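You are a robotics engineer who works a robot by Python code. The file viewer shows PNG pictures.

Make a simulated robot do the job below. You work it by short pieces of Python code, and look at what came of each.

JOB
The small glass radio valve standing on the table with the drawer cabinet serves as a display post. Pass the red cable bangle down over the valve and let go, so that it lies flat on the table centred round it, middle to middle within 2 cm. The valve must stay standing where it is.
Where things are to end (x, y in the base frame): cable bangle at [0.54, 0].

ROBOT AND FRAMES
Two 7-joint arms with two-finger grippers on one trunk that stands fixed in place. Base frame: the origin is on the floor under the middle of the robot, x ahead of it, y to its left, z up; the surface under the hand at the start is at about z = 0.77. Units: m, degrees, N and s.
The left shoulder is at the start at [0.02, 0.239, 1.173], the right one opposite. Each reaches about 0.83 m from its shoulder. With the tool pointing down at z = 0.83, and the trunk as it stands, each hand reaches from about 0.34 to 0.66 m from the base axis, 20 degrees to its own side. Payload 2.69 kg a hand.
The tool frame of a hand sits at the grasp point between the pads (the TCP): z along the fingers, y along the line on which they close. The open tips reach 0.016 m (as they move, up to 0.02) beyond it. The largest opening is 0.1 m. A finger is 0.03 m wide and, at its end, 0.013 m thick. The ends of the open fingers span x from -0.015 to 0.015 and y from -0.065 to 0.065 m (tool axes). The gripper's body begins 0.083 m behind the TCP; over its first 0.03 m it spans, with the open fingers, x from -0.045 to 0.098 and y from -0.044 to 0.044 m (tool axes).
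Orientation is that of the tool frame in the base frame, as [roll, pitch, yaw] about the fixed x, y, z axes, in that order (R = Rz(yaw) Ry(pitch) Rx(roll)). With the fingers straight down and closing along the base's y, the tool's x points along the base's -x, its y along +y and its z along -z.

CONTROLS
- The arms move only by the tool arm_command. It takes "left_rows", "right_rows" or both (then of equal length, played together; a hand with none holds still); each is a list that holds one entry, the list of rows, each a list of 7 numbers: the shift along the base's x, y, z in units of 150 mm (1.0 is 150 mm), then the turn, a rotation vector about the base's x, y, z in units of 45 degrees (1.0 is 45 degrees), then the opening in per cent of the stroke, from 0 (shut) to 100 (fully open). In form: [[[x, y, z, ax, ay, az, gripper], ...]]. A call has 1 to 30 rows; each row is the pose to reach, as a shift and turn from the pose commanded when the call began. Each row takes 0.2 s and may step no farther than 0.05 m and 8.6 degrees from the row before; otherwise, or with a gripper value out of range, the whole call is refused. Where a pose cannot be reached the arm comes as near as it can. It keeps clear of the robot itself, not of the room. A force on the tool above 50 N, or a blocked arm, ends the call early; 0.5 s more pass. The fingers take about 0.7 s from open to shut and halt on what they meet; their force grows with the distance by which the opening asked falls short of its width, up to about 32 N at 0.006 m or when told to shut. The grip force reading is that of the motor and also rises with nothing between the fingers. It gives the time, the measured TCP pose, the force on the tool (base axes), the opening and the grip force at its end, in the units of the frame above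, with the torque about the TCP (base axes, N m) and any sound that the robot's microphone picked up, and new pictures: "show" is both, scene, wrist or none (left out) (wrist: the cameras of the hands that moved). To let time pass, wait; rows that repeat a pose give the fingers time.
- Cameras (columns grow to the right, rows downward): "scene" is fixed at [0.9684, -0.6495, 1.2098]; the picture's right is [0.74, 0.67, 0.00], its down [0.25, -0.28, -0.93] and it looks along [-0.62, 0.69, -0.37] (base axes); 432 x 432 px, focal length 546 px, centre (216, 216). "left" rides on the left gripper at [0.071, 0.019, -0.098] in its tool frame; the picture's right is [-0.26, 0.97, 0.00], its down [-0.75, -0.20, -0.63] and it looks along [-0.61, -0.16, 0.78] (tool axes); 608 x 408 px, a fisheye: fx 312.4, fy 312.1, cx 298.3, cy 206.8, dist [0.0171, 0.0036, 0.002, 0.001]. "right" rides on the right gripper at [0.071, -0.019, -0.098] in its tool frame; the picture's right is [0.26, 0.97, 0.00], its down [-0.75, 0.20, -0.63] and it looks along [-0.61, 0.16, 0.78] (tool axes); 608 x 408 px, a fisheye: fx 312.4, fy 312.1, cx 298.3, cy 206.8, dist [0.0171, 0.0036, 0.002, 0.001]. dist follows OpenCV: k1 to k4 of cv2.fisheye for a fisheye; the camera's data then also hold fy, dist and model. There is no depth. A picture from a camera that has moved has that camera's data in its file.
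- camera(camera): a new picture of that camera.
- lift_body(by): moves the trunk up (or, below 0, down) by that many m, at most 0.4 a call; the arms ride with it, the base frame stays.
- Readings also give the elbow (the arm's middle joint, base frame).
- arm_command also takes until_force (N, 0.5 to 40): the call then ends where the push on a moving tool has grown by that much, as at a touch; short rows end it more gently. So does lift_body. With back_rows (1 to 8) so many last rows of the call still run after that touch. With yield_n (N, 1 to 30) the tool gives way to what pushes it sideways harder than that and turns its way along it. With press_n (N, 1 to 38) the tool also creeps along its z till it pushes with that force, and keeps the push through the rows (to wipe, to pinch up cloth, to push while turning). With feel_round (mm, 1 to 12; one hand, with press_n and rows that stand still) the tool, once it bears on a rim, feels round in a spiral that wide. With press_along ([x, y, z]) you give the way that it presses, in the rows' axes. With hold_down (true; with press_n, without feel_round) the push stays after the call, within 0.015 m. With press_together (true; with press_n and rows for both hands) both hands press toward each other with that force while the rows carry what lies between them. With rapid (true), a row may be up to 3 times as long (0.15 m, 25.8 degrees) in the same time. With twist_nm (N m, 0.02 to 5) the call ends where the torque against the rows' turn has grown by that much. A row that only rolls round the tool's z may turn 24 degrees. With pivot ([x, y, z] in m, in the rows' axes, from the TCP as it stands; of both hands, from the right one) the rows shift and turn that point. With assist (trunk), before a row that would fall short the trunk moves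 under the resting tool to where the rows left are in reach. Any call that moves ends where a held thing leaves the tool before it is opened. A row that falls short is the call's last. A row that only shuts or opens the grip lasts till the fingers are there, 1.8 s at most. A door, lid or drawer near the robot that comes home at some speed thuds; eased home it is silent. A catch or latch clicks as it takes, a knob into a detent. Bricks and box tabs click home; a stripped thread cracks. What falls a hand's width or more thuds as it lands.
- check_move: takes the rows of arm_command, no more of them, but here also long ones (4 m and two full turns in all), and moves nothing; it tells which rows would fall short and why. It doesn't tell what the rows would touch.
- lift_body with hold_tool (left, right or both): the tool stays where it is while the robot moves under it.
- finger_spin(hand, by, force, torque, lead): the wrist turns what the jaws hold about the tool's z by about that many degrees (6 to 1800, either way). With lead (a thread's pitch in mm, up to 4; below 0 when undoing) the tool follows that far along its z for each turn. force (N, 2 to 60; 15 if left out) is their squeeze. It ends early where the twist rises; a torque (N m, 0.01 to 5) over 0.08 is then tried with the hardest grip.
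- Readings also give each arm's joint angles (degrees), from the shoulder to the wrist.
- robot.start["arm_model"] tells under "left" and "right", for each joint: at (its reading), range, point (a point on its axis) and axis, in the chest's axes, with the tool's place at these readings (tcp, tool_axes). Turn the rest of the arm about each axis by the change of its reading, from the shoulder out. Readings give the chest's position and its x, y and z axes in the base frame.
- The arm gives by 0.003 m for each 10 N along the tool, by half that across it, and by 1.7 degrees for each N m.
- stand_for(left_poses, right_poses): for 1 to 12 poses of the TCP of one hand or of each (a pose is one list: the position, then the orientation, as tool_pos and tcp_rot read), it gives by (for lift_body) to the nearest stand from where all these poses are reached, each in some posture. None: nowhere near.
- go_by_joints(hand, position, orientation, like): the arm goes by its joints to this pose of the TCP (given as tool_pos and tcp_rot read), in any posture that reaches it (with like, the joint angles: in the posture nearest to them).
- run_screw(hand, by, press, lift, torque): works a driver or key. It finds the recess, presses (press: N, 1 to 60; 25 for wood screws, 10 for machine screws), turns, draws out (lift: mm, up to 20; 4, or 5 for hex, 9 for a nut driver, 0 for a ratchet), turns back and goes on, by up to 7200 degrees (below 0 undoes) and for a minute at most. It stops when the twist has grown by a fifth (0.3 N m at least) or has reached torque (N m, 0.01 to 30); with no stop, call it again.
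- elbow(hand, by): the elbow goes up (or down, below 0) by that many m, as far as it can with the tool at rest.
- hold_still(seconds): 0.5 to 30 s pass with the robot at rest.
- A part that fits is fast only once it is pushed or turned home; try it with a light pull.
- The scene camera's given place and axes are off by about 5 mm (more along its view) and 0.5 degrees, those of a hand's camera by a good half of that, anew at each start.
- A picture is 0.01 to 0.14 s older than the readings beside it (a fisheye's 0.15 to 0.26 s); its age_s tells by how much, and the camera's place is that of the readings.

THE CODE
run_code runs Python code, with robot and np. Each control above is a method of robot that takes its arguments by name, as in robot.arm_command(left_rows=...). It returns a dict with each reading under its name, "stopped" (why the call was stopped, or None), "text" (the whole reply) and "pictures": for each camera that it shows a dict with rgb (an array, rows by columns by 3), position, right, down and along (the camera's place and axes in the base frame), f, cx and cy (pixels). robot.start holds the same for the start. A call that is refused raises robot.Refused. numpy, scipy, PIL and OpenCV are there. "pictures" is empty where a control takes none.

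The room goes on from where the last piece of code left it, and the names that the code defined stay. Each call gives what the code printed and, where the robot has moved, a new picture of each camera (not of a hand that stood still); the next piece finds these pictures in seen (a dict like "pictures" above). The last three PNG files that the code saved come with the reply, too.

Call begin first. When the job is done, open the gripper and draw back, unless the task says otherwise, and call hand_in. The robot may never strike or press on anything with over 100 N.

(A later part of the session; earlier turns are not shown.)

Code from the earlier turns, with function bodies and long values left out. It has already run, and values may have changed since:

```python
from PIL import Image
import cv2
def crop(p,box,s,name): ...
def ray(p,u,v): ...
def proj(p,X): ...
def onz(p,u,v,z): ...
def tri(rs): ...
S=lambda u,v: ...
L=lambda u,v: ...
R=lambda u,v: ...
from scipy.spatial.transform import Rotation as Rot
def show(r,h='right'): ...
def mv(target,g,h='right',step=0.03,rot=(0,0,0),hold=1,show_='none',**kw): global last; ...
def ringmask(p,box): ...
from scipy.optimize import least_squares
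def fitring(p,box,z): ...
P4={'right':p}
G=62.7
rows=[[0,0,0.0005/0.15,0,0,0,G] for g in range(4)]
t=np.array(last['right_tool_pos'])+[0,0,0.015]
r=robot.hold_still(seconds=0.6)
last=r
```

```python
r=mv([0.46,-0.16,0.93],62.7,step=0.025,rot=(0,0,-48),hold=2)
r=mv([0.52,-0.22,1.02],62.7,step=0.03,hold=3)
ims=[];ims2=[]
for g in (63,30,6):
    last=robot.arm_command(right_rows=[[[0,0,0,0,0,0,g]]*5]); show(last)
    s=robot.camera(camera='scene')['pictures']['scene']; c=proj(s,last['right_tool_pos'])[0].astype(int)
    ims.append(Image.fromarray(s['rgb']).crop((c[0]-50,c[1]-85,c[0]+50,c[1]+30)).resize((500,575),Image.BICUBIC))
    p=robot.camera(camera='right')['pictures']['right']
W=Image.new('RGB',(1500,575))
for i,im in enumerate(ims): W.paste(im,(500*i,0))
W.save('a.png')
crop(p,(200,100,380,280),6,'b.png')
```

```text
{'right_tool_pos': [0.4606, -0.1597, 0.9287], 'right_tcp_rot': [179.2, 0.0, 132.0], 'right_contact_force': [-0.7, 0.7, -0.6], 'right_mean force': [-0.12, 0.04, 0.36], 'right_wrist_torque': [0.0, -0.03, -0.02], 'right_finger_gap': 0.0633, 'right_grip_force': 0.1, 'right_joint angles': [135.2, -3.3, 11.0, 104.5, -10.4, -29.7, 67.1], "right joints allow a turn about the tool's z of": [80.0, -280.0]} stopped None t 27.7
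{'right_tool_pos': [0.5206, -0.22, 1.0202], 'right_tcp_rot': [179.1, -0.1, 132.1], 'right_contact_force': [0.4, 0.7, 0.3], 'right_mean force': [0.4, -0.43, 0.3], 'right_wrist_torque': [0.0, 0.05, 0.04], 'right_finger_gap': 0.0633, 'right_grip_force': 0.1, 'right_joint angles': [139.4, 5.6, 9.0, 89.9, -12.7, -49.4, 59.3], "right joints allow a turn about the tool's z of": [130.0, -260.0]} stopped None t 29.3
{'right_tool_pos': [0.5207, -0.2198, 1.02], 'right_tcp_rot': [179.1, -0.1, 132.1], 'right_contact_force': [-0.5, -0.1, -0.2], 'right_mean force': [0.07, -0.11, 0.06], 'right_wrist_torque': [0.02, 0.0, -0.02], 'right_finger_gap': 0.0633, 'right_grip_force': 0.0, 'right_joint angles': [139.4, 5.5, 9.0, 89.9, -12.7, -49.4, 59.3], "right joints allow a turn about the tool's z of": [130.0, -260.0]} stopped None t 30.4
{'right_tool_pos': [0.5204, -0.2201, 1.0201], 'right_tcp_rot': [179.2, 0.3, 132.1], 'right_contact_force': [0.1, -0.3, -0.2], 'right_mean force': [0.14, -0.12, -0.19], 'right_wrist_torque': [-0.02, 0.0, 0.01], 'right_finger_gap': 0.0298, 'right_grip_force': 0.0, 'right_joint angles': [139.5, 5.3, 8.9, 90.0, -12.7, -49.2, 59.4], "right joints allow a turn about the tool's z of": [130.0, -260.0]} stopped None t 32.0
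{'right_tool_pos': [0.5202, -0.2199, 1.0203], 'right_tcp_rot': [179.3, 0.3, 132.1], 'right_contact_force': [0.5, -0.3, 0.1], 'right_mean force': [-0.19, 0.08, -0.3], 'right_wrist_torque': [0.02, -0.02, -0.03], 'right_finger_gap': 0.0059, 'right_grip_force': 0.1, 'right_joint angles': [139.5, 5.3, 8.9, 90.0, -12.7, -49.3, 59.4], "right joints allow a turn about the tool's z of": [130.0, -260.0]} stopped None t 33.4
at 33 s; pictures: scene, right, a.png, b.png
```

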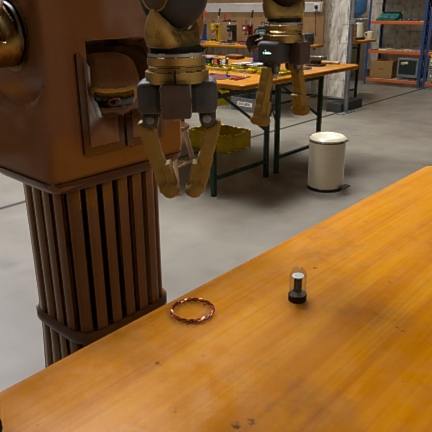

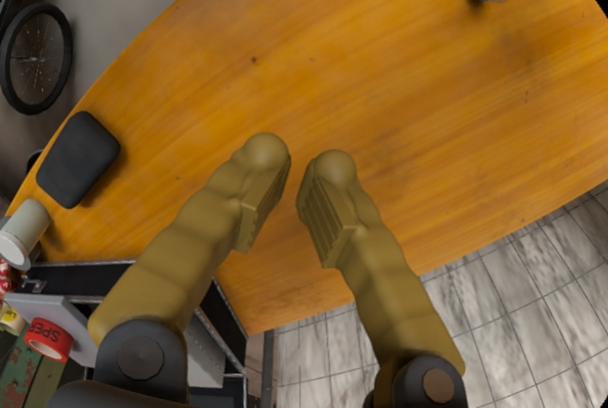

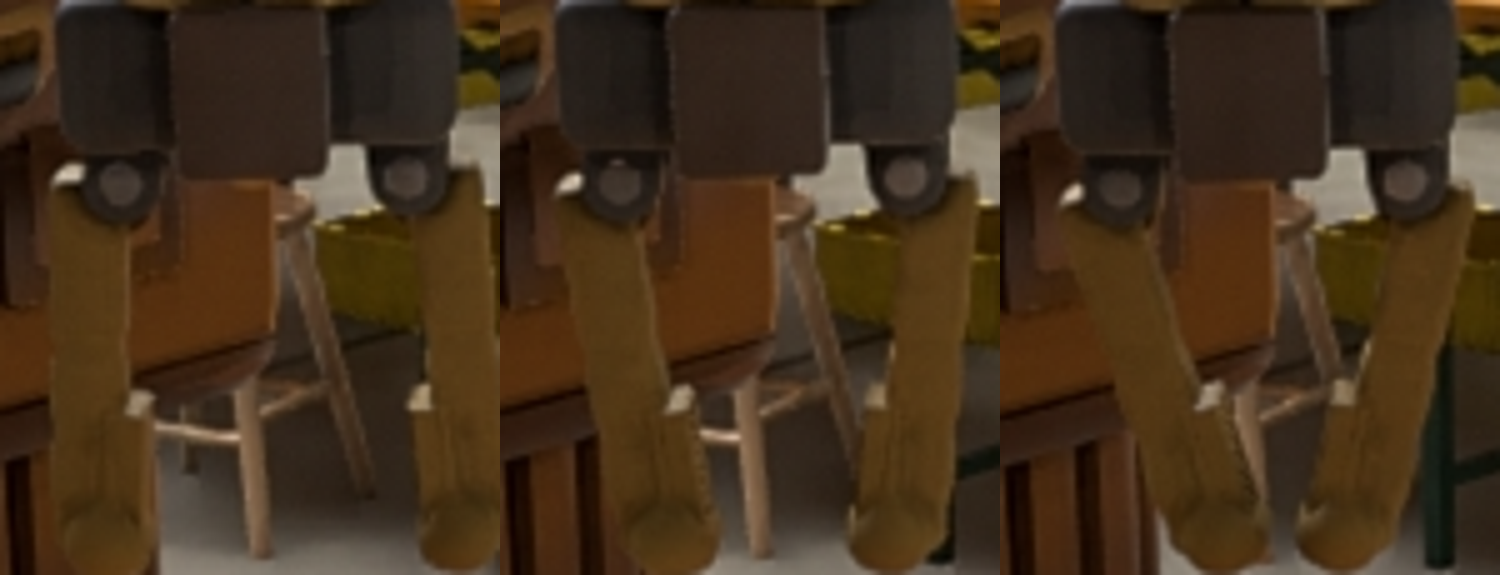

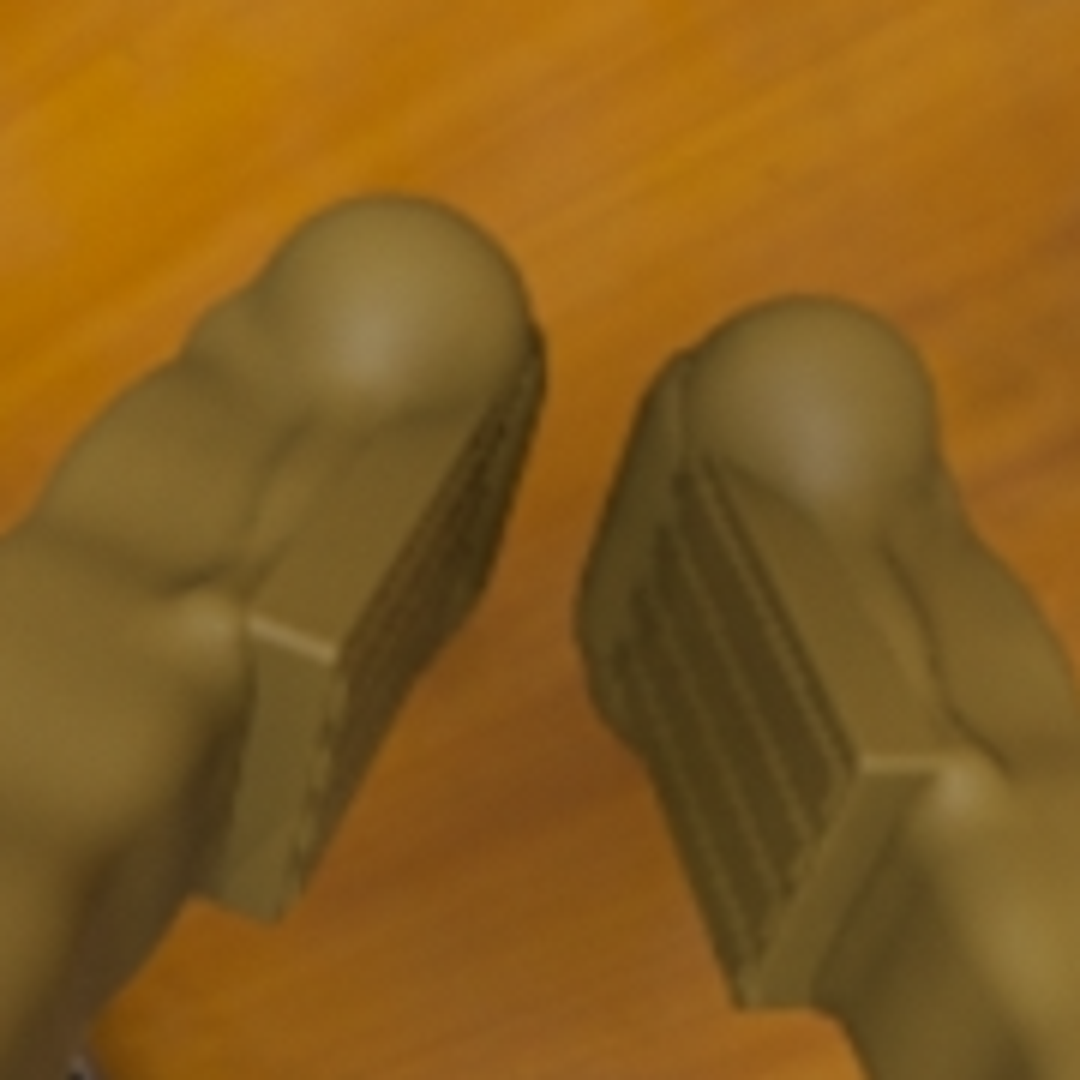

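```python
am=robot.start['arm_model']['right']
print(am)
for uv in [(200,20),(300,42),(400,68),(500,112)]:
    print(onz(P4['right'],*uv,0.77))
R0=Rot.from_euler('xyz',[180,0,180],degrees=True)
def ori(psi,phi): return Rot.from_euler('z',psi,degrees=True)*Rot.from_euler('y',phi,degrees=True)*R0
def cur(h='right'): return np.array(last[h+'_tool_pos']),Rot.from_euler('xyz',last[h+'_tcp_rot'],degrees=True)
def row(pos,Rt,g):
    p,Rc=cur()
    return [float(x) for x in list((np.array(pos)-p)/0.15)+list((Rt*Rc.inv()).as_rotvec(degrees=True)/45)+[g]]
for psi in (-60,-90,-110):
    rows=[row([0.444,-0.136,0.9],ori(psi,45),85),row([0.444,-0.136,0.79],ori(psi,45),85),row([0.444,-0.136,0.88],ori(psi,45),85),row([0.545,0,0.88],ori(psi,45),85),row([0.545,0,0.79],ori(psi,45),85)]
    print(psi,robot.check_move(right_rows=[rows])['text'])
```

```text
{'at': [162.31, -1.53, 8.01, 120.41, -1.8, -40.97, 9.45], 'range': [[-66.0, 170.0], [-23.0, 147.0], [-147.0, 147.0], [2.0, 144.0], [-164.0, 164.0], [-115.0, 115.0], [-172.0, 172.0]], 'point': [[-0.0002, -0.1698, 0.0004], [-0.0002, -0.2388, 0.0004], [0.0276, -0.2362, 0.093], [0.1204, -0.2261, 0.3006], [0.2059, -0.2132, 0.2509], [0.3418, -0.1916, 0.1025], [0.3436, -0.1917, 0.0476]], 'axis': [[0.0, -1.0, 0.0], [0.9578, 0.0, -0.2873], [0.2872, 0.0266, 0.9575], [-0.1411, 0.9899, 0.0148], [0.6716, 0.1067, -0.7332], [0.1639, -0.9865, 0.0066], [0.0333, -0.0011, -0.9994]], 'slides': [False, False, False, False, False, False, False], 'tcp': [0.3486, -0.1918, -0.1024], 'tool_axes': [[-0.9994, 0.0002, -0.0333], [0.0003, 1.0, -0.0011], [0.0333, -0.0011, -0.9994]]}
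[ 0.39115976 -0.20907091  0.77      ]
[ 0.3923353  -0.14849393  0.77      ]
[ 0.38941043 -0.08543461  0.77      ]
[ 3.89959883e-01 -8.86366512e-05  7.70000000e-01]
-60 right hand would fall short: row 5 (row 5: the arm is stretched; short by 0.083 m and 0.0 degrees; the last pose is in reach with the trunk moved by -0.1 m; with assist the robot looks for a place from which the rows are in reach)
-90 every row is in reach
-110 every row is in reach
at 33 s; pictures: scene
```

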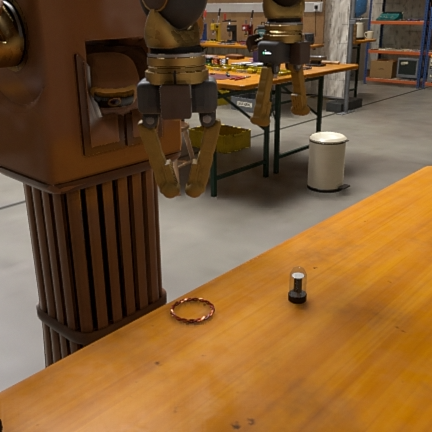

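```python
def go(pos,Rt,g,step=0.025,astep=6,hold=2,**kw):
    global last
    p,Rc=cur()
    d=np.array(pos)-p
    rv=(Rt*Rc.inv()).as_rotvec(degrees=True) if Rt is not None else np.zeros(3)
    n=max(1,int(np.ceil(np.linalg.norm(d)/step)),int(np.ceil(np.linalg.norm(rv)/astep)))
    rows=[[float(x) for x in list(d*(i+1)/n/0.15)+list(rv*(i+1)/n/45)+[g]] for i in range(n)]
    rows+=[rows[-1]]*hold
    last=robot.arm_command(right_rows=[rows],**kw); show(last); return last
RG=ori(-110,45)
r=go([0.444,-0.15,0.93],RG,85)
print(r['right_elbow'])
r=go([0.444,-0.15,0.86],RG,85,step=0.015)
print(r['right_elbow'])
```

```text
{'right_tool_pos': [0.4444, -0.1478, 0.9298], 'right_tcp_rot': [-179.8, -45.2, 69.9], 'right_contact_force': [0.2, 0.7, -0.4], 'right_mean force': [0.22, 0.56, 0.33], 'right_wrist_torque': [0.0, 0.0, -0.01], 'right_finger_gap': 0.0851, 'right_grip_force': 0.0, 'right_joint angles': [125.2, 41.8, 23.9, 118.1, 17.1, -8.5, 71.6], "right joints allow a turn about the tool's z of": [150.0, -320.0]} stopped None t 36.7
[0.2357, -0.4472, 1.2936]
{'right_tool_pos': [0.4425, -0.1514, 0.8605], 'right_tcp_rot': [179.6, -44.9, 70.5], 'right_contact_force': [-0.5, 0.1, -0.3], 'right_mean force': [0.15, 0.22, -0.4], 'right_wrist_torque': [0.01, -0.01, 0.0], 'right_finger_gap': 0.0851, 'right_grip_force': 0.2, 'right_joint angles': [109.6, 44.5, 31.0, 112.8, 14.9, -4.8, 64.9], "right joints allow a turn about the tool's z of": [160.0, -320.0]} stopped None t 38.1
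[0.257, -0.4546, 1.2272]
at 38 s; pictures: scene, right
```

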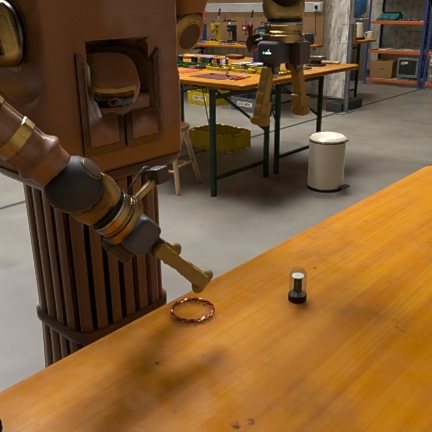

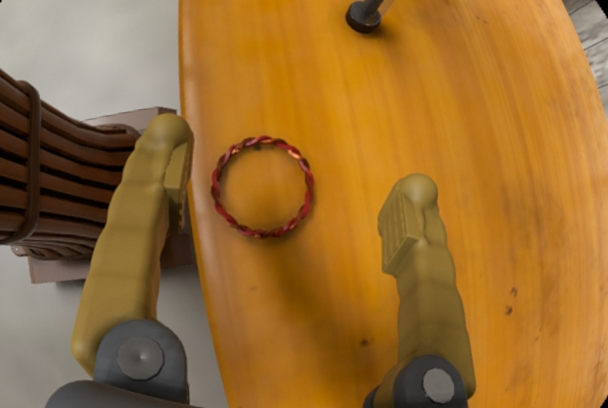

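```python
p=robot.camera(camera='right')['pictures']['right']; P5=p
for z in (0.77,0.773,0.776): print(z,fitring(p,(203,128,322,246),z))
r=go([0.4445,-0.136,0.815],RG,85,step=0.01)
r=go([0.4445,-0.136,0.803],RG,85,step=0.004,until_force=3)
p=robot.camera(camera='right')['pictures']['right']
c=proj(p,[0.444,-0.136,0.773])[0].astype(int); print(c)
for z in (0.77,0.773,0.776): print(z,fitring(p,(c[0]-80,c[1]-80,c[0]+80,c[1]+80),z))
```

```text
0.77 (array([ 0.4404, -0.1347,  0.0328]), array([-0.0029,  0.0001,  0.0027]), 1641)
0.773 (array([ 0.4401, -0.1351,  0.0323]), array([-0.0029,  0.0001,  0.0027]), 1641)
0.776 (array([ 0.4398, -0.1355,  0.0319]), array([-0.0028,  0.0001,  0.0026]), 1641)
{'right_tool_pos': [0.4442, -0.1356, 0.8145], 'right_tcp_rot': [179.7, -44.8, 70.0], 'right_contact_force': [-0.5, -0.7, -1.1], 'right_mean force': [0.31, 0.41, -0.3], 'right_wrist_torque': [0.0, 0.03, 0.0], 'right_finger_gap': 0.0851, 'right_grip_force': 0.1, 'right_joint angles': [97.8, 43.2, 38.4, 107.7, 14.5, -2.0, 61.9], "right joints allow a turn about the tool's z of": [160.0, -320.0]} stopped None t 39.6
{'right_tool_pos': [0.4451, -0.1367, 0.8044], 'right_tcp_rot': [-179.7, -45.0, 69.6], 'right_contact_force': [-0.4, -0.2, 0.0], 'right_mean force': [0.1, 0.34, 0.07], 'right_wrist_torque': [0.0, 0.03, -0.01], 'right_finger_gap': 0.0851, 'right_grip_force': 0.1, 'right_joint angles': [95.1, 43.3, 39.8, 105.8, 14.2, -2.8, 61.1], "right joints allow a turn about the tool's z of": [160.0, -310.0]} stopped None t 40.8
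[284 202]
0.77 (array([ 0.4399, -0.1335,  0.0331]), array([-0.0069,  0.0001,  0.0032]), 2771)
0.773 (array([ 0.4396, -0.1338,  0.0324]), array([-0.0068,  0.0001,  0.0031]), 2771)
0.776 (array([ 0.4392, -0.1341,  0.0318]), array([-0.0067,  0.0001,  0.003 ]), 2771)
at 41 s; pictures: scene, right
```

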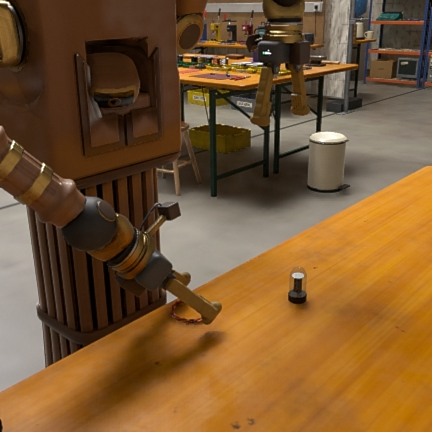

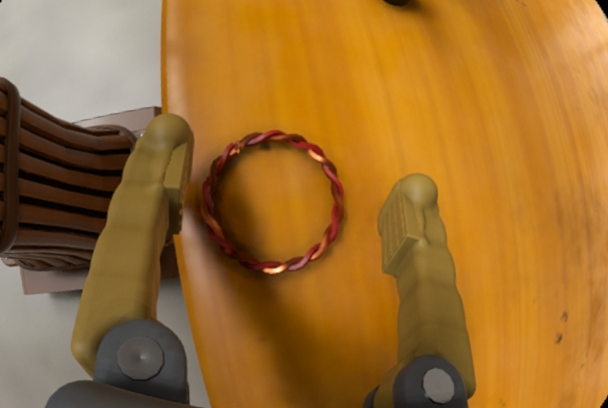

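```python
r=go([0.4402,-0.1358,0.803],RG,82,step=0.004,hold=3)
r=go([0.4402,-0.1358,0.786],None,82,step=0.001,hold=0,until_force=2.5)
r=robot.hold_still(seconds=0.8); last=r; show(r)
p=robot.camera(camera='right')['pictures']['right']
crop(p,(140,100,460,320),4,'a.png')
crop(robot.camera(camera='scene')['pictures']['scene'],(140,250,240,340),8,'c.png')
```

```text
{'right_tool_pos': [0.4405, -0.1351, 0.8015], 'right_tcp_rot': [-179.6, -45.2, 70.0], 'right_contact_force': [-0.2, 0.0, -0.1], 'right_mean force': [-0.14, -0.43, -0.22], 'right_wrist_torque': [0.02, -0.04, -0.01], 'right_finger_gap': 0.0825, 'right_grip_force': 0.0, 'right_joint angles': [94.7, 43.6, 39.9, 106.4, 14.0, -2.6, 60.6], "right joints allow a turn about the tool's z of": [160.0, -320.0]} stopped None t 41.9
{'right_tool_pos': [0.4403, -0.1349, 0.7928], 'right_tcp_rot': [-180.0, -45.2, 70.2], 'right_contact_force': [0.3, 0.9, 0.3], 'right_wrist_torque': [-0.04, -0.05, 0.0], 'right_finger_gap': 0.0825, 'right_grip_force': 0.2, 'right_joint angles': [92.4, 43.6, 41.3, 105.1, 13.6, -2.5, 59.6], "right joints allow a turn about the tool's z of": [160.0, -310.0]} stopped stopped in row 15 (right hand): the force on the tool changed by as much as was asked; the commanded pose now lies on the row's line, as far along as the tool got t 45.3
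{'right_tool_pos': [0.4401, -0.1354, 0.7924], 'right_tcp_rot': [-180.0, -45.2, 70.2], 'right_contact_force': [-0.5, -0.3, 0.0], 'right_mean force': [-0.17, 0.01, 0.01], 'right_wrist_torque': [0.0, -0.01, 0.0], 'right_finger_gap': 0.0825, 'right_grip_force': 0.1, 'right_joint angles': [92.3, 43.7, 41.4, 105.1, 13.6, -2.5, 59.5]} stopped None t 46.1
at 46 s; pictures: scene, right, a.png, c.png
```

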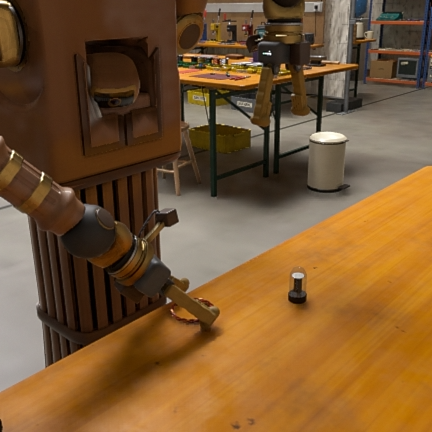

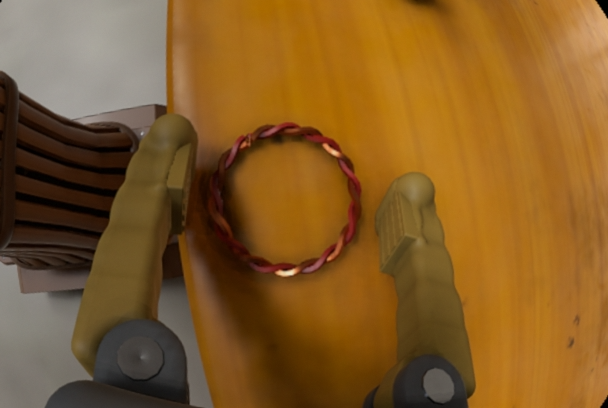

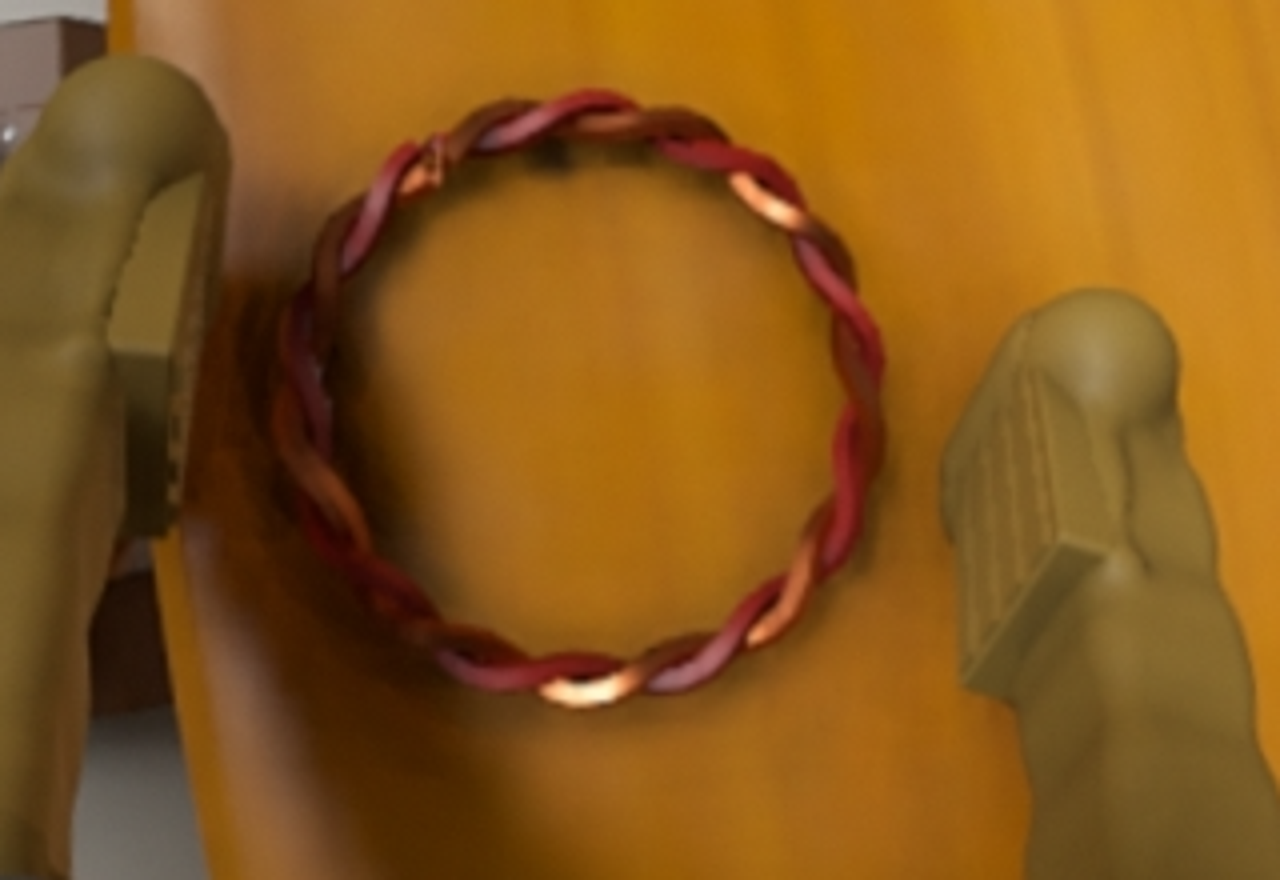

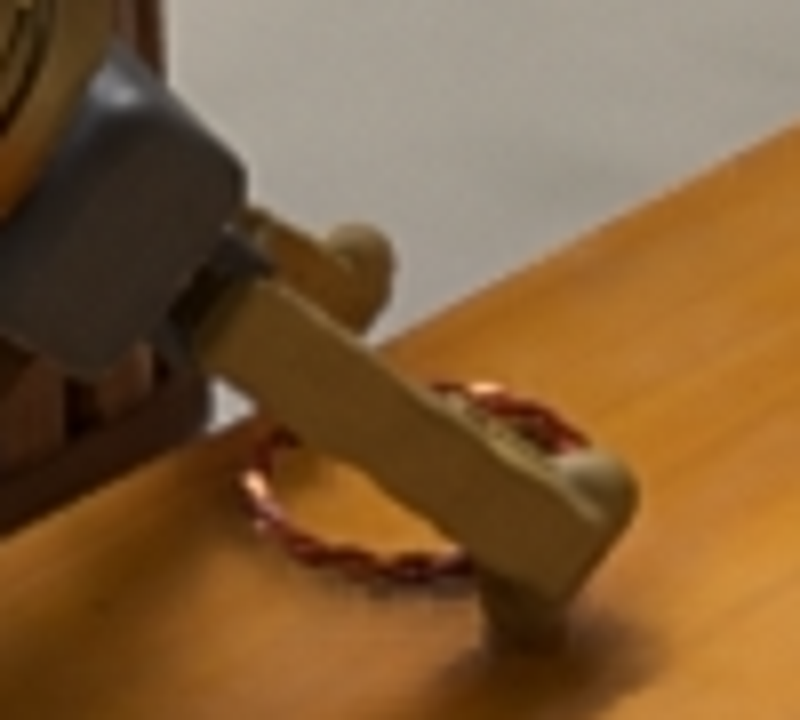

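```python
for g in (77,73,69.5,66):
    last=robot.arm_command(right_rows=[[[0,0,0,0,0,0,g]]*4]); r=last
    print(g,r['right_tool_pos'],r['right_tcp_rot'],r.get('right_mean force'),r['right_wrist_torque'],r['right_finger_gap'],r['right_grip_force'],r['stopped'])
    if r['right_grip_force']>1.5: break
p=robot.camera(camera='right')['pictures']['right']
crop(p,(140,100,460,320),4,'a.png')
```

```text
77 [0.4407, -0.136, 0.7924] [-180.0, -45.2, 70.2] [0.22, -0.13, 0.11] [0.01, 0.0, -0.01] 0.077 0.1 None
73 [0.4407, -0.1364, 0.7911] [-179.9, -45.2, 70.2] [0.4, 0.14, 0.05] [-0.02, -0.02, -0.01] 0.0729 0.0 None
69.5 [0.4399, -0.1365, 0.7917] [-179.9, -45.2, 70.2] [0.26, 0.2, 0.09] [0.0, 0.0, -0.03] 0.0693 0.0 None
66 [0.4405, -0.1361, 0.793] [179.9, -45.2, 70.0] [0.03, 0.37, 1.26] [0.06, 0.06, -0.05] 0.0683 10.3 None
at 51 s; pictures: scene, right, a.png
```

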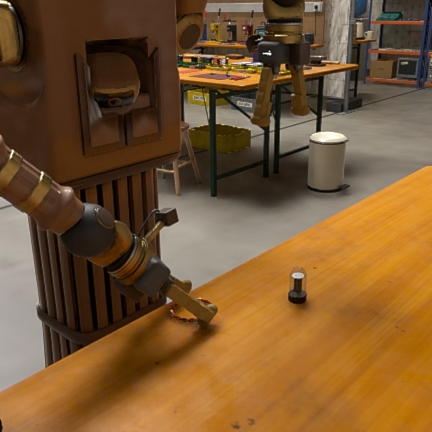

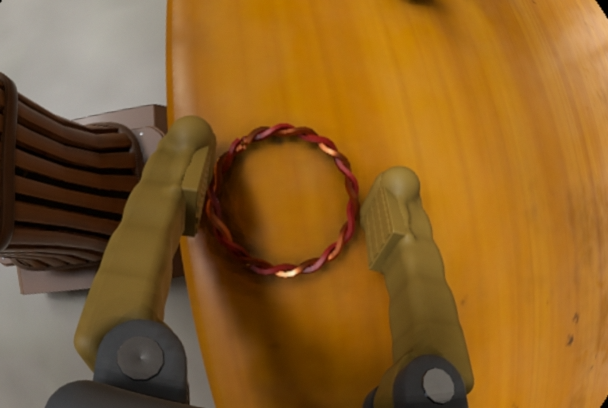

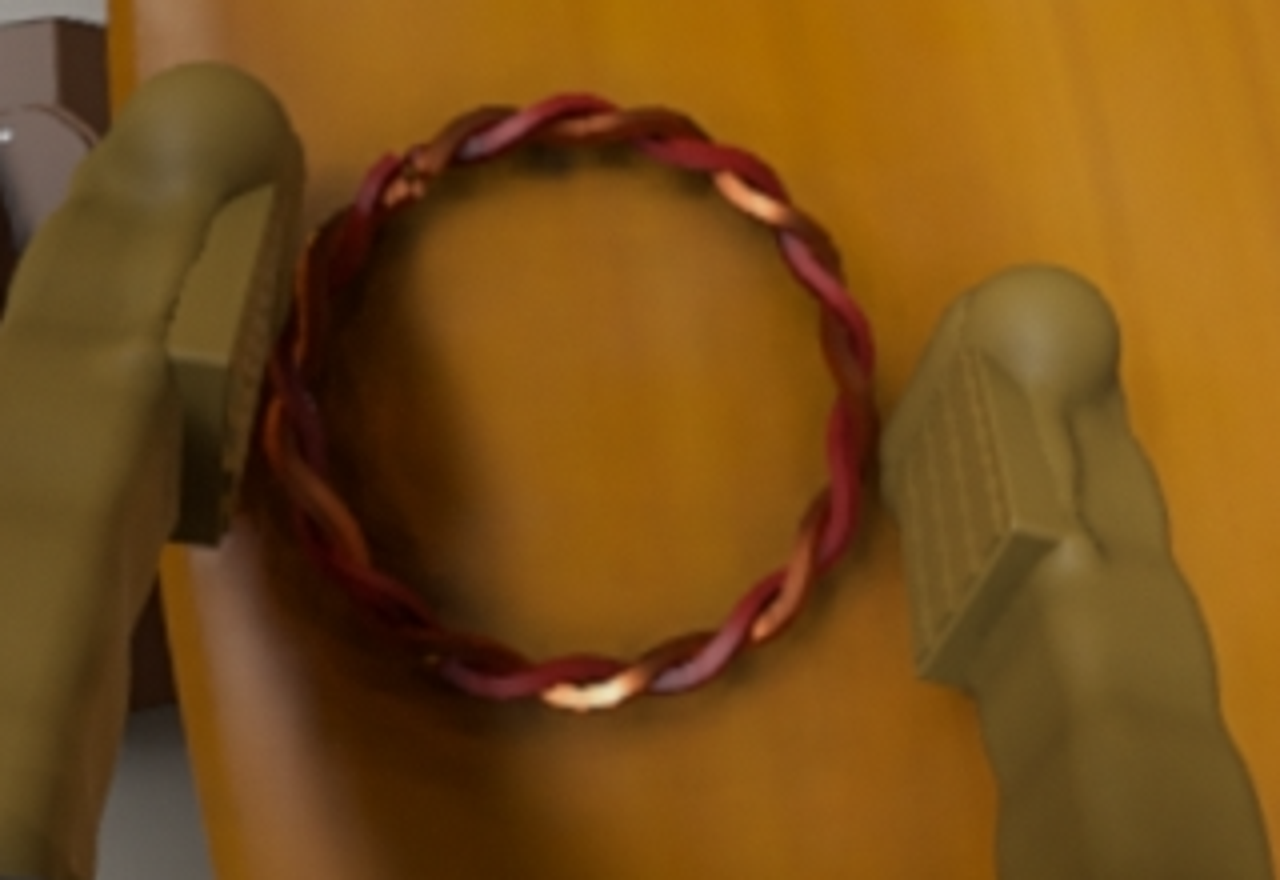

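```python
G=66
def brief(r): print(r['t'],r['right_tool_pos'],r['right_tcp_rot'],r.get('right_mean force'),r['right_finger_gap'],r['right_grip_force'],r['stopped'])
last=robot.hold_still(seconds=1.5); brief(last)
rows=[[0,0,0.002*i/0.15,0,0,0,G] for i in (1,2,3,3,3)]
last=robot.arm_command(right_rows=[rows]); brief(last)
pa=robot.camera(camera='right')['pictures']['right']
for i in range(3):
    last=robot.hold_still(seconds=2); brief(last)
pb=robot.camera(camera='right')['pictures']['right']
crop(pa,(140,100,460,320),3,'a.png');crop(pb,(140,100,460,320),3,'b.png')
crop(robot.camera(camera='scene')['pictures']['scene'],(140,250,240,340),8,'c.png')
```

```text
52.0 [0.4404, -0.1363, 0.793] [180.0, -45.2, 70.0] [0.34, 0.7, 2.49] 0.0683 9.9 None
53.5 [0.4417, -0.1358, 0.8003] [-179.7, -45.4, 69.8] [1.56, 0.76, 3.29] 0.0655 0.0 stopped in row 5 (right hand): the held thing left the tool; the commanded pose is now the measured one
55.5 [0.4415, -0.1357, 0.8004] [-179.8, -45.4, 69.8] [0.09, -0.04, -0.1] 0.0655 0.0 None
57.5 [0.4415, -0.1357, 0.8004] [-179.8, -45.4, 69.8] [-0.03, -0.25, -0.04] 0.0655 0.0 None
59.5 [0.4415, -0.1357, 0.8004] [-179.8, -45.4, 69.8] [-0.04, 0.07, -0.14] 0.0655 0.0 None
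at 59 s; pictures: scene, right, a.png, b.png, c.png
```

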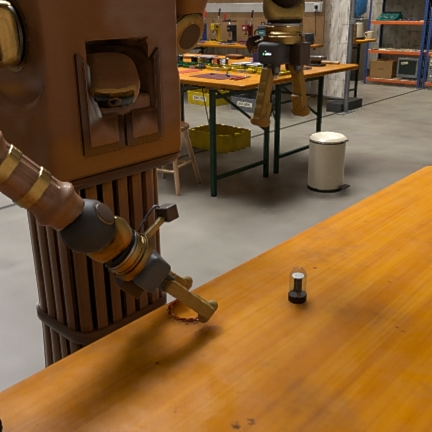

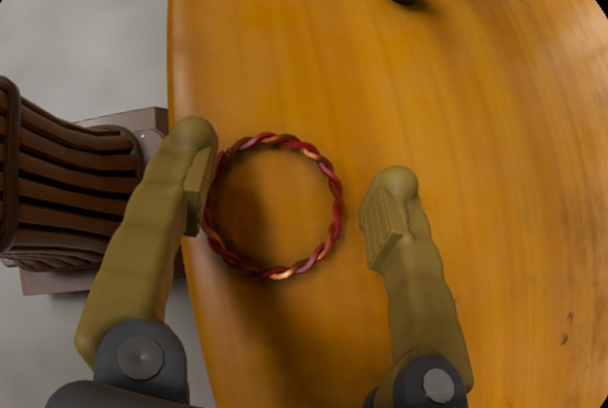

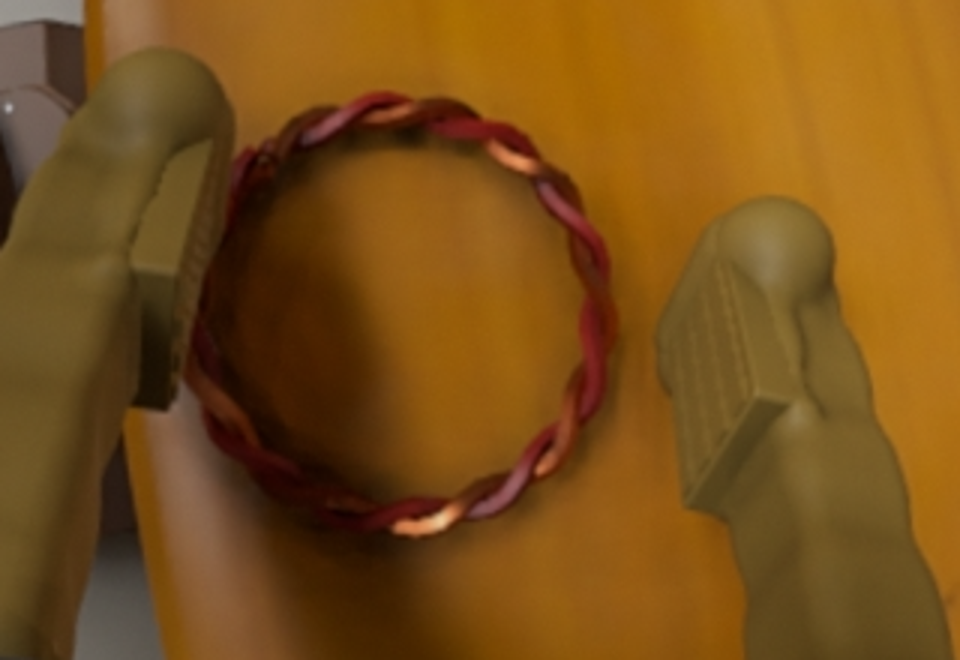

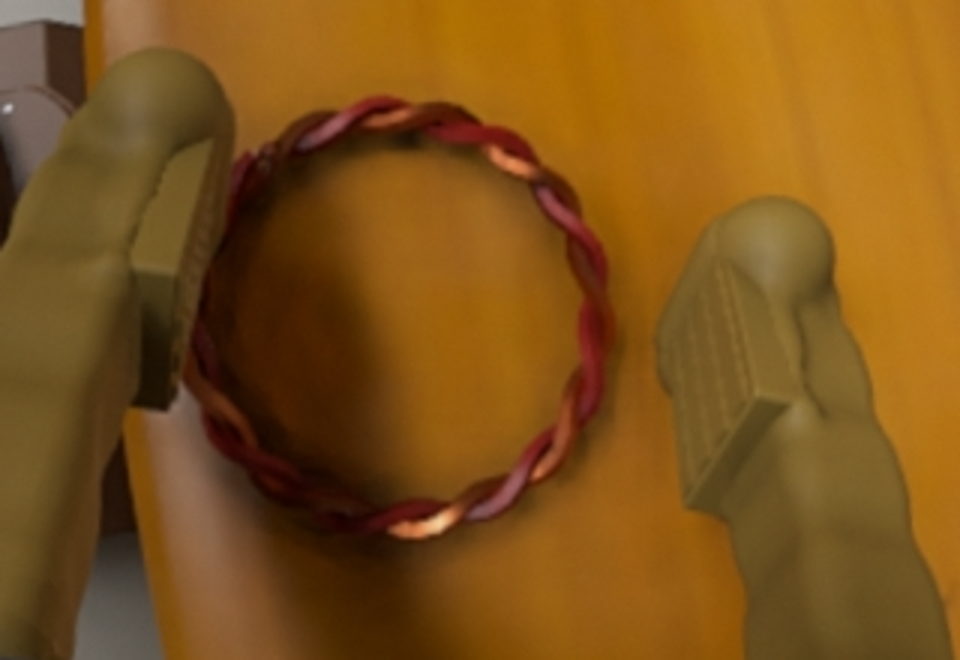

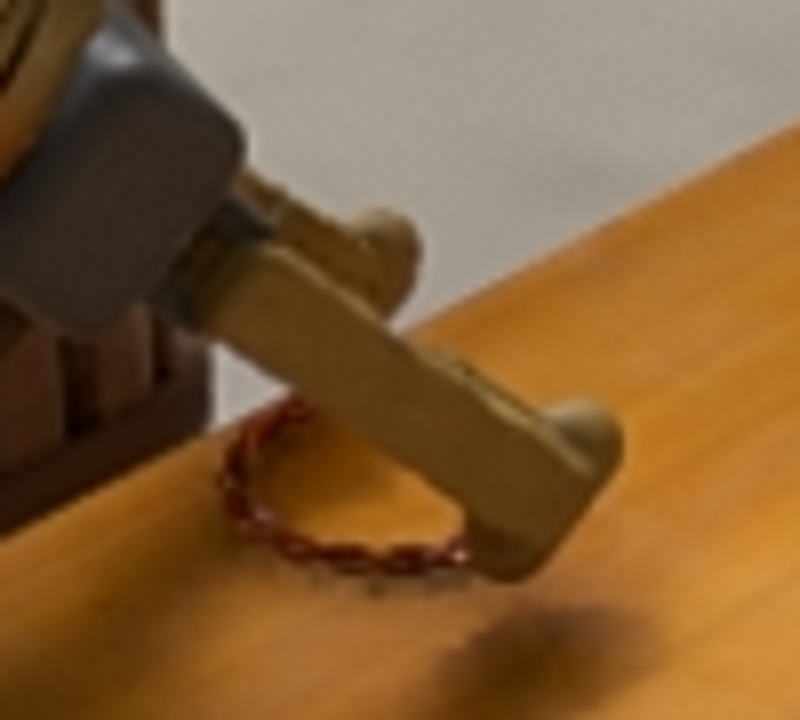

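```python
r=go([0.4415,-0.1357,0.808],RG,82,step=0.004,hold=4)
p=robot.camera(camera='right')['pictures']['right']
def fitring2(p,c0,z=0.773):
    m=ringmask(p,(0,0,p['rgb'].shape[1],p['rgb'].shape[0])); v,u=np.nonzero(m)
    K=np.array([[p['f'],0,p['cx']],[0,p['fy'],p['cy']],[0,0,1]])
    xy=cv2.fisheye.undistortPoints(np.stack([u,v],1)[None].astype(float),K,np.array(p['dist'],float))[0]
    d=xy[:,:1]*p['right']+xy[:,1:]*p['down']+p['along']
    X=p['position']+d*((z-p['position'][2])/d[:,2:])
    c=np.array(c0[:2],float)
    for w in (0.015,0.008,0.005,0.004):
        k=np.abs(np.hypot(*(X[:,:2]-c).T)-0.0325)<w
        f=lambda q:np.hypot(X[k,0]-q[0],X[k,1]-q[1])-q[2]
        s=least_squares(f,[*c,0.0325],loss='soft_l1',f_scale=0.002); c=s.x[:2]
    return s.x.round(4),int(k.sum())
q=fitring2(p,[0.437,-0.135]); print(q)
```

```text
{'right_tool_pos': [0.4417, -0.1352, 0.8074], 'right_tcp_rot': [179.9, -44.9, 70.0], 'right_contact_force': [0.5, 0.0, -0.8], 'right_mean force': [0.08, -0.17, 0.04], 'right_wrist_torque': [0.04, 0.02, 0.02], 'right_finger_gap': 0.0818, 'right_grip_force': 0.0, 'right_joint angles': [96.0, 43.5, 39.3, 107.1, 14.5, -2.0, 60.7], "right joints allow a turn about the tool's z of": [160.0, -320.0]} stopped None t 60.9
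(array([ 0.4351, -0.1361,  0.0326]), 2402)
at 61 s; pictures: scene, right
```

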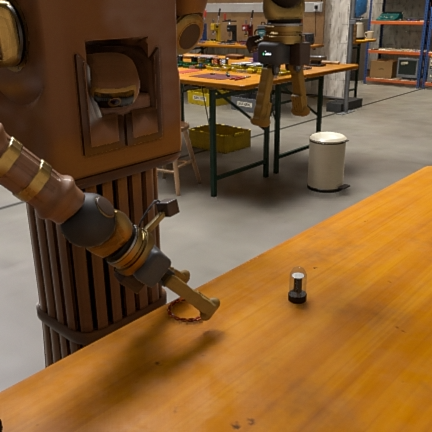

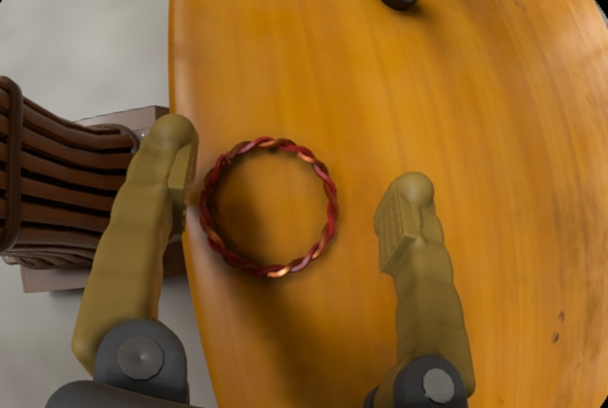

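```python
for psi in (-135,-145):
    Rt=ori(psi,55)
    rows=[row([0.435,-0.137,0.84],Rt,85),row([0.435,-0.137,0.79],Rt,85),row([0.435,-0.137,0.88],Rt,85),row([0.545,0,0.88],Rt,85),row([0.545,0,0.79],Rt,85)]
    t=robot.check_move(right_rows=[rows])['text']; print(psi,t)
RG=ori(-135,55)
r=go([0.4415,-0.1357,0.84],None,82,step=0.015,hold=0)
r=go([0.435,-0.137,0.84],RG,82,astep=4,hold=3)
print(r['right_elbow'])
p=robot.camera(camera='right')['pictures']['right']; print(fitring2(p,[0.437,-0.135]))
```

```text
-135 every row is in reach
-145 every row is in reach
{'right_tool_pos': [0.4411, -0.1348, 0.8381], 'right_tcp_rot': [179.9, -44.9, 70.0], 'right_contact_force': [-0.6, -0.8, -0.2], 'right_wrist_torque': [-0.01, -0.02, 0.02], 'right_finger_gap': 0.0818, 'right_grip_force': 0.0, 'right_joint angles': [103.5, 43.4, 35.3, 111.2, 16.1, -2.2, 62.8], "right joints allow a turn about the tool's z of": [160.0, -320.0]} stopped None t 61.9
{'right_tool_pos': [0.4333, -0.1382, 0.8412], 'right_tcp_rot': [-179.9, -55.0, 44.9], 'right_contact_force': [0.2, 0.7, -0.1], 'right_mean force': [0.14, 0.15, 0.22], 'right_wrist_torque': [0.0, 0.01, -0.01], 'right_finger_gap': 0.0818, 'right_grip_force': 0.0, 'right_joint angles': [69.1, 59.6, 71.3, 122.9, -0.2, 26.1, 71.9], "right joints allow a turn about the tool's z of": [170.0, -330.0]} stopped None t 64.7
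[0.1898, -0.5035, 1.0971]
(array([ 0.4343, -0.1349,  0.0321]), 1847)
at 65 s; pictures: scene, right
```

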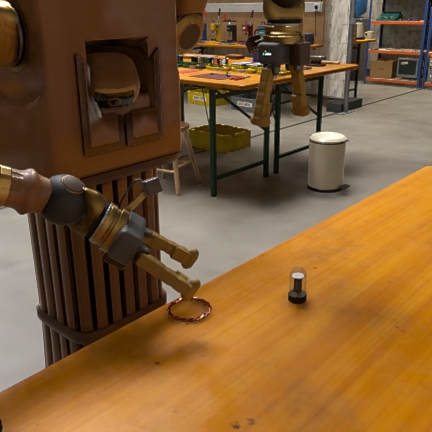

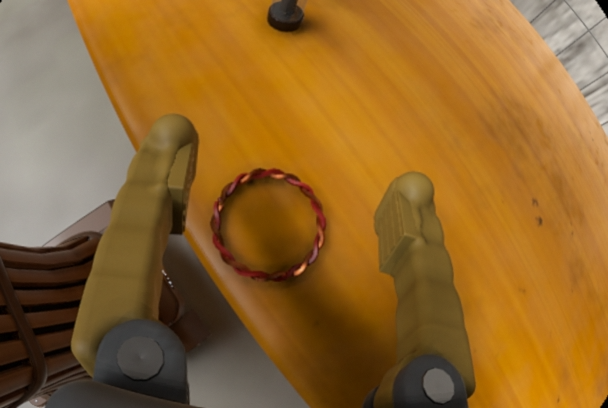

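```python
r=go([0.4317,-0.1375,0.806],RG,82,step=0.008,hold=3)
p=robot.camera(camera='right')['pictures']['right']; q=fitring2(p,[0.435,-0.135]); print(q)
tx=q[0][:2]-0.004*np.array([.707,.707])
r=go([tx[0],tx[1],0.796],RG,82,step=0.003,hold=3,until_force=4)
def step(dz,g,n=4,**kw):
    global last
    last=robot.arm_command(right_rows=[[[0,0,dz/0.15,0,0,0,g]]*n],**kw); r=last
    print(round(r['t'],1),r['right_tool_pos'],r['right_tcp_rot'],r.get('right_mean force'),r['right_wrist_torque'],r['right_finger_gap'],r['right_grip_force'],r['stopped']); return r
for i in range(14):
    r=step(-0.001,82)
    if r['stopped'] or r['right_mean force'][2]>3: break
```

```text
{'right_tool_pos': [0.4336, -0.1375, 0.806], 'right_tcp_rot': [-179.9, -54.8, 44.9], 'right_contact_force': [-0.2, 0.2, 0.3], 'right_mean force': [0.04, -0.19, 0.37], 'right_wrist_torque': [-0.01, 0.01, -0.01], 'right_finger_gap': 0.0818, 'right_grip_force': 0.1, 'right_joint angles': [61.6, 57.5, 74.7, 118.1, -6.8, 24.4, 74.4], "right joints allow a turn about the tool's z of": [180.0, -340.0]} stopped None t 66.4
(array([ 0.4346, -0.1342,  0.0324]), 2752)
{'right_tool_pos': [0.4328, -0.1362, 0.7958], 'right_tcp_rot': [-179.8, -55.4, 44.8], 'right_contact_force': [0.8, -1.0, 0.5], 'right_mean force': [0.11, -0.25, 0.02], 'right_wrist_torque': [0.03, 0.03, 0.01], 'right_finger_gap': 0.0818, 'right_grip_force': 0.1, 'right_joint angles': [58.2, 57.0, 76.7, 116.5, -10.0, 23.7, 75.7], "right joints allow a turn about the tool's z of": [180.0, -340.0]} stopped None t 68.0
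68.9 [0.4328, -0.1364, 0.7958] [-179.8, -55.4, 44.8] [0.07, 0.17, 0.11] [-0.02, -0.04, 0.0] 0.0818 0.1 None
69.8 [0.4308, -0.1374, 0.7944] [-179.8, -55.4, 44.8] [-0.03, 0.04, 0.25] [0.0, 0.0, 0.03] 0.0818 0.1 None
70.7 [0.431, -0.1368, 0.7927] [-179.8, -55.4, 44.8] [-0.02, 0.23, -0.38] [-0.01, 0.01, -0.01] 0.0818 0.0 None
71.6 [0.4311, -0.1371, 0.792] [-179.8, -55.4, 44.8] [-0.07, -0.03, 0.03] [0.0, -0.01, -0.04] 0.0818 0.0 None
72.5 [0.432, -0.1373, 0.7901] [-179.8, -55.4, 44.8] [0.19, 0.21, 0.21] [0.01, -0.01, -0.05] 0.0818 0.0 None
73.4 [0.4318, -0.1373, 0.7897] [180.0, -55.5, 45.0] [-0.09, 0.96, 1.81] [0.04, -0.07, 0.05] 0.0818 0.1 None
74.3 [0.4318, -0.1373, 0.7897] [180.0, -55.5, 45.0] [-0.73, 0.35, 3.78] [-0.03, -0.05, 0.05] 0.0818 0.0 None
at 74 s; pictures: scene, right
```

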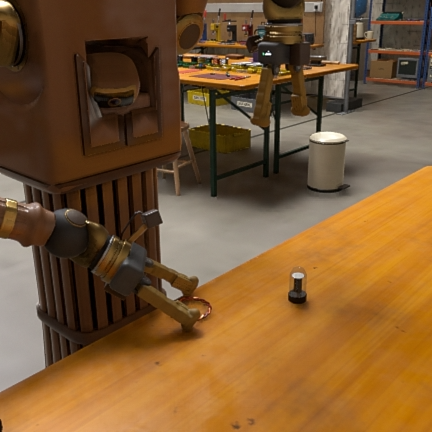

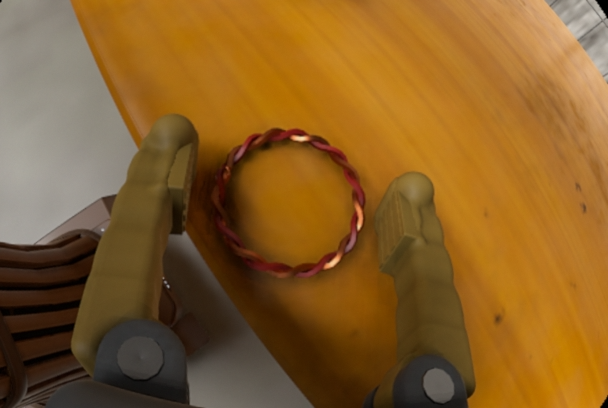

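```python
for g in (77,73,69.5,66.3):
    r=step(0,g)
    if r['right_grip_force']>4 or r['stopped']: break
G=g
last=robot.hold_still(seconds=1.5); brief(last)
p=robot.camera(camera='right')['pictures']['right']
crop(p,(140,100,460,320),4,'a.png')
```

```text
75.5 [0.4319, -0.1369, 0.7914] [-180.0, -55.6, 45.1] [-0.43, -0.61, 5.36] [-0.01, -0.02, 0.0] 0.077 1.2 None
77.1 [0.4315, -0.1368, 0.7916] [179.9, -55.5, 45.0] [-0.49, -0.69, 6.54] [-0.01, -0.05, -0.12] 0.0716 1.6 None
78.3 [0.4314, -0.1367, 0.7917] [-179.9, -55.6, 45.1] [-1.08, 0.08, 6.47] [0.06, 0.0, -0.01] 0.0688 0.8 None
79.9 [0.4306, -0.1374, 0.7919] [179.9, -55.4, 45.1] [-0.58, -0.23, 6.23] [-0.01, -0.02, 0.04] 0.0672 4.7 None
81.4 [0.4306, -0.1374, 0.7919] [179.9, -55.4, 45.1] [-0.22, -0.8, 6.74] 0.0672 4.9 None
at 81 s; pictures: scene, right, a.png
```

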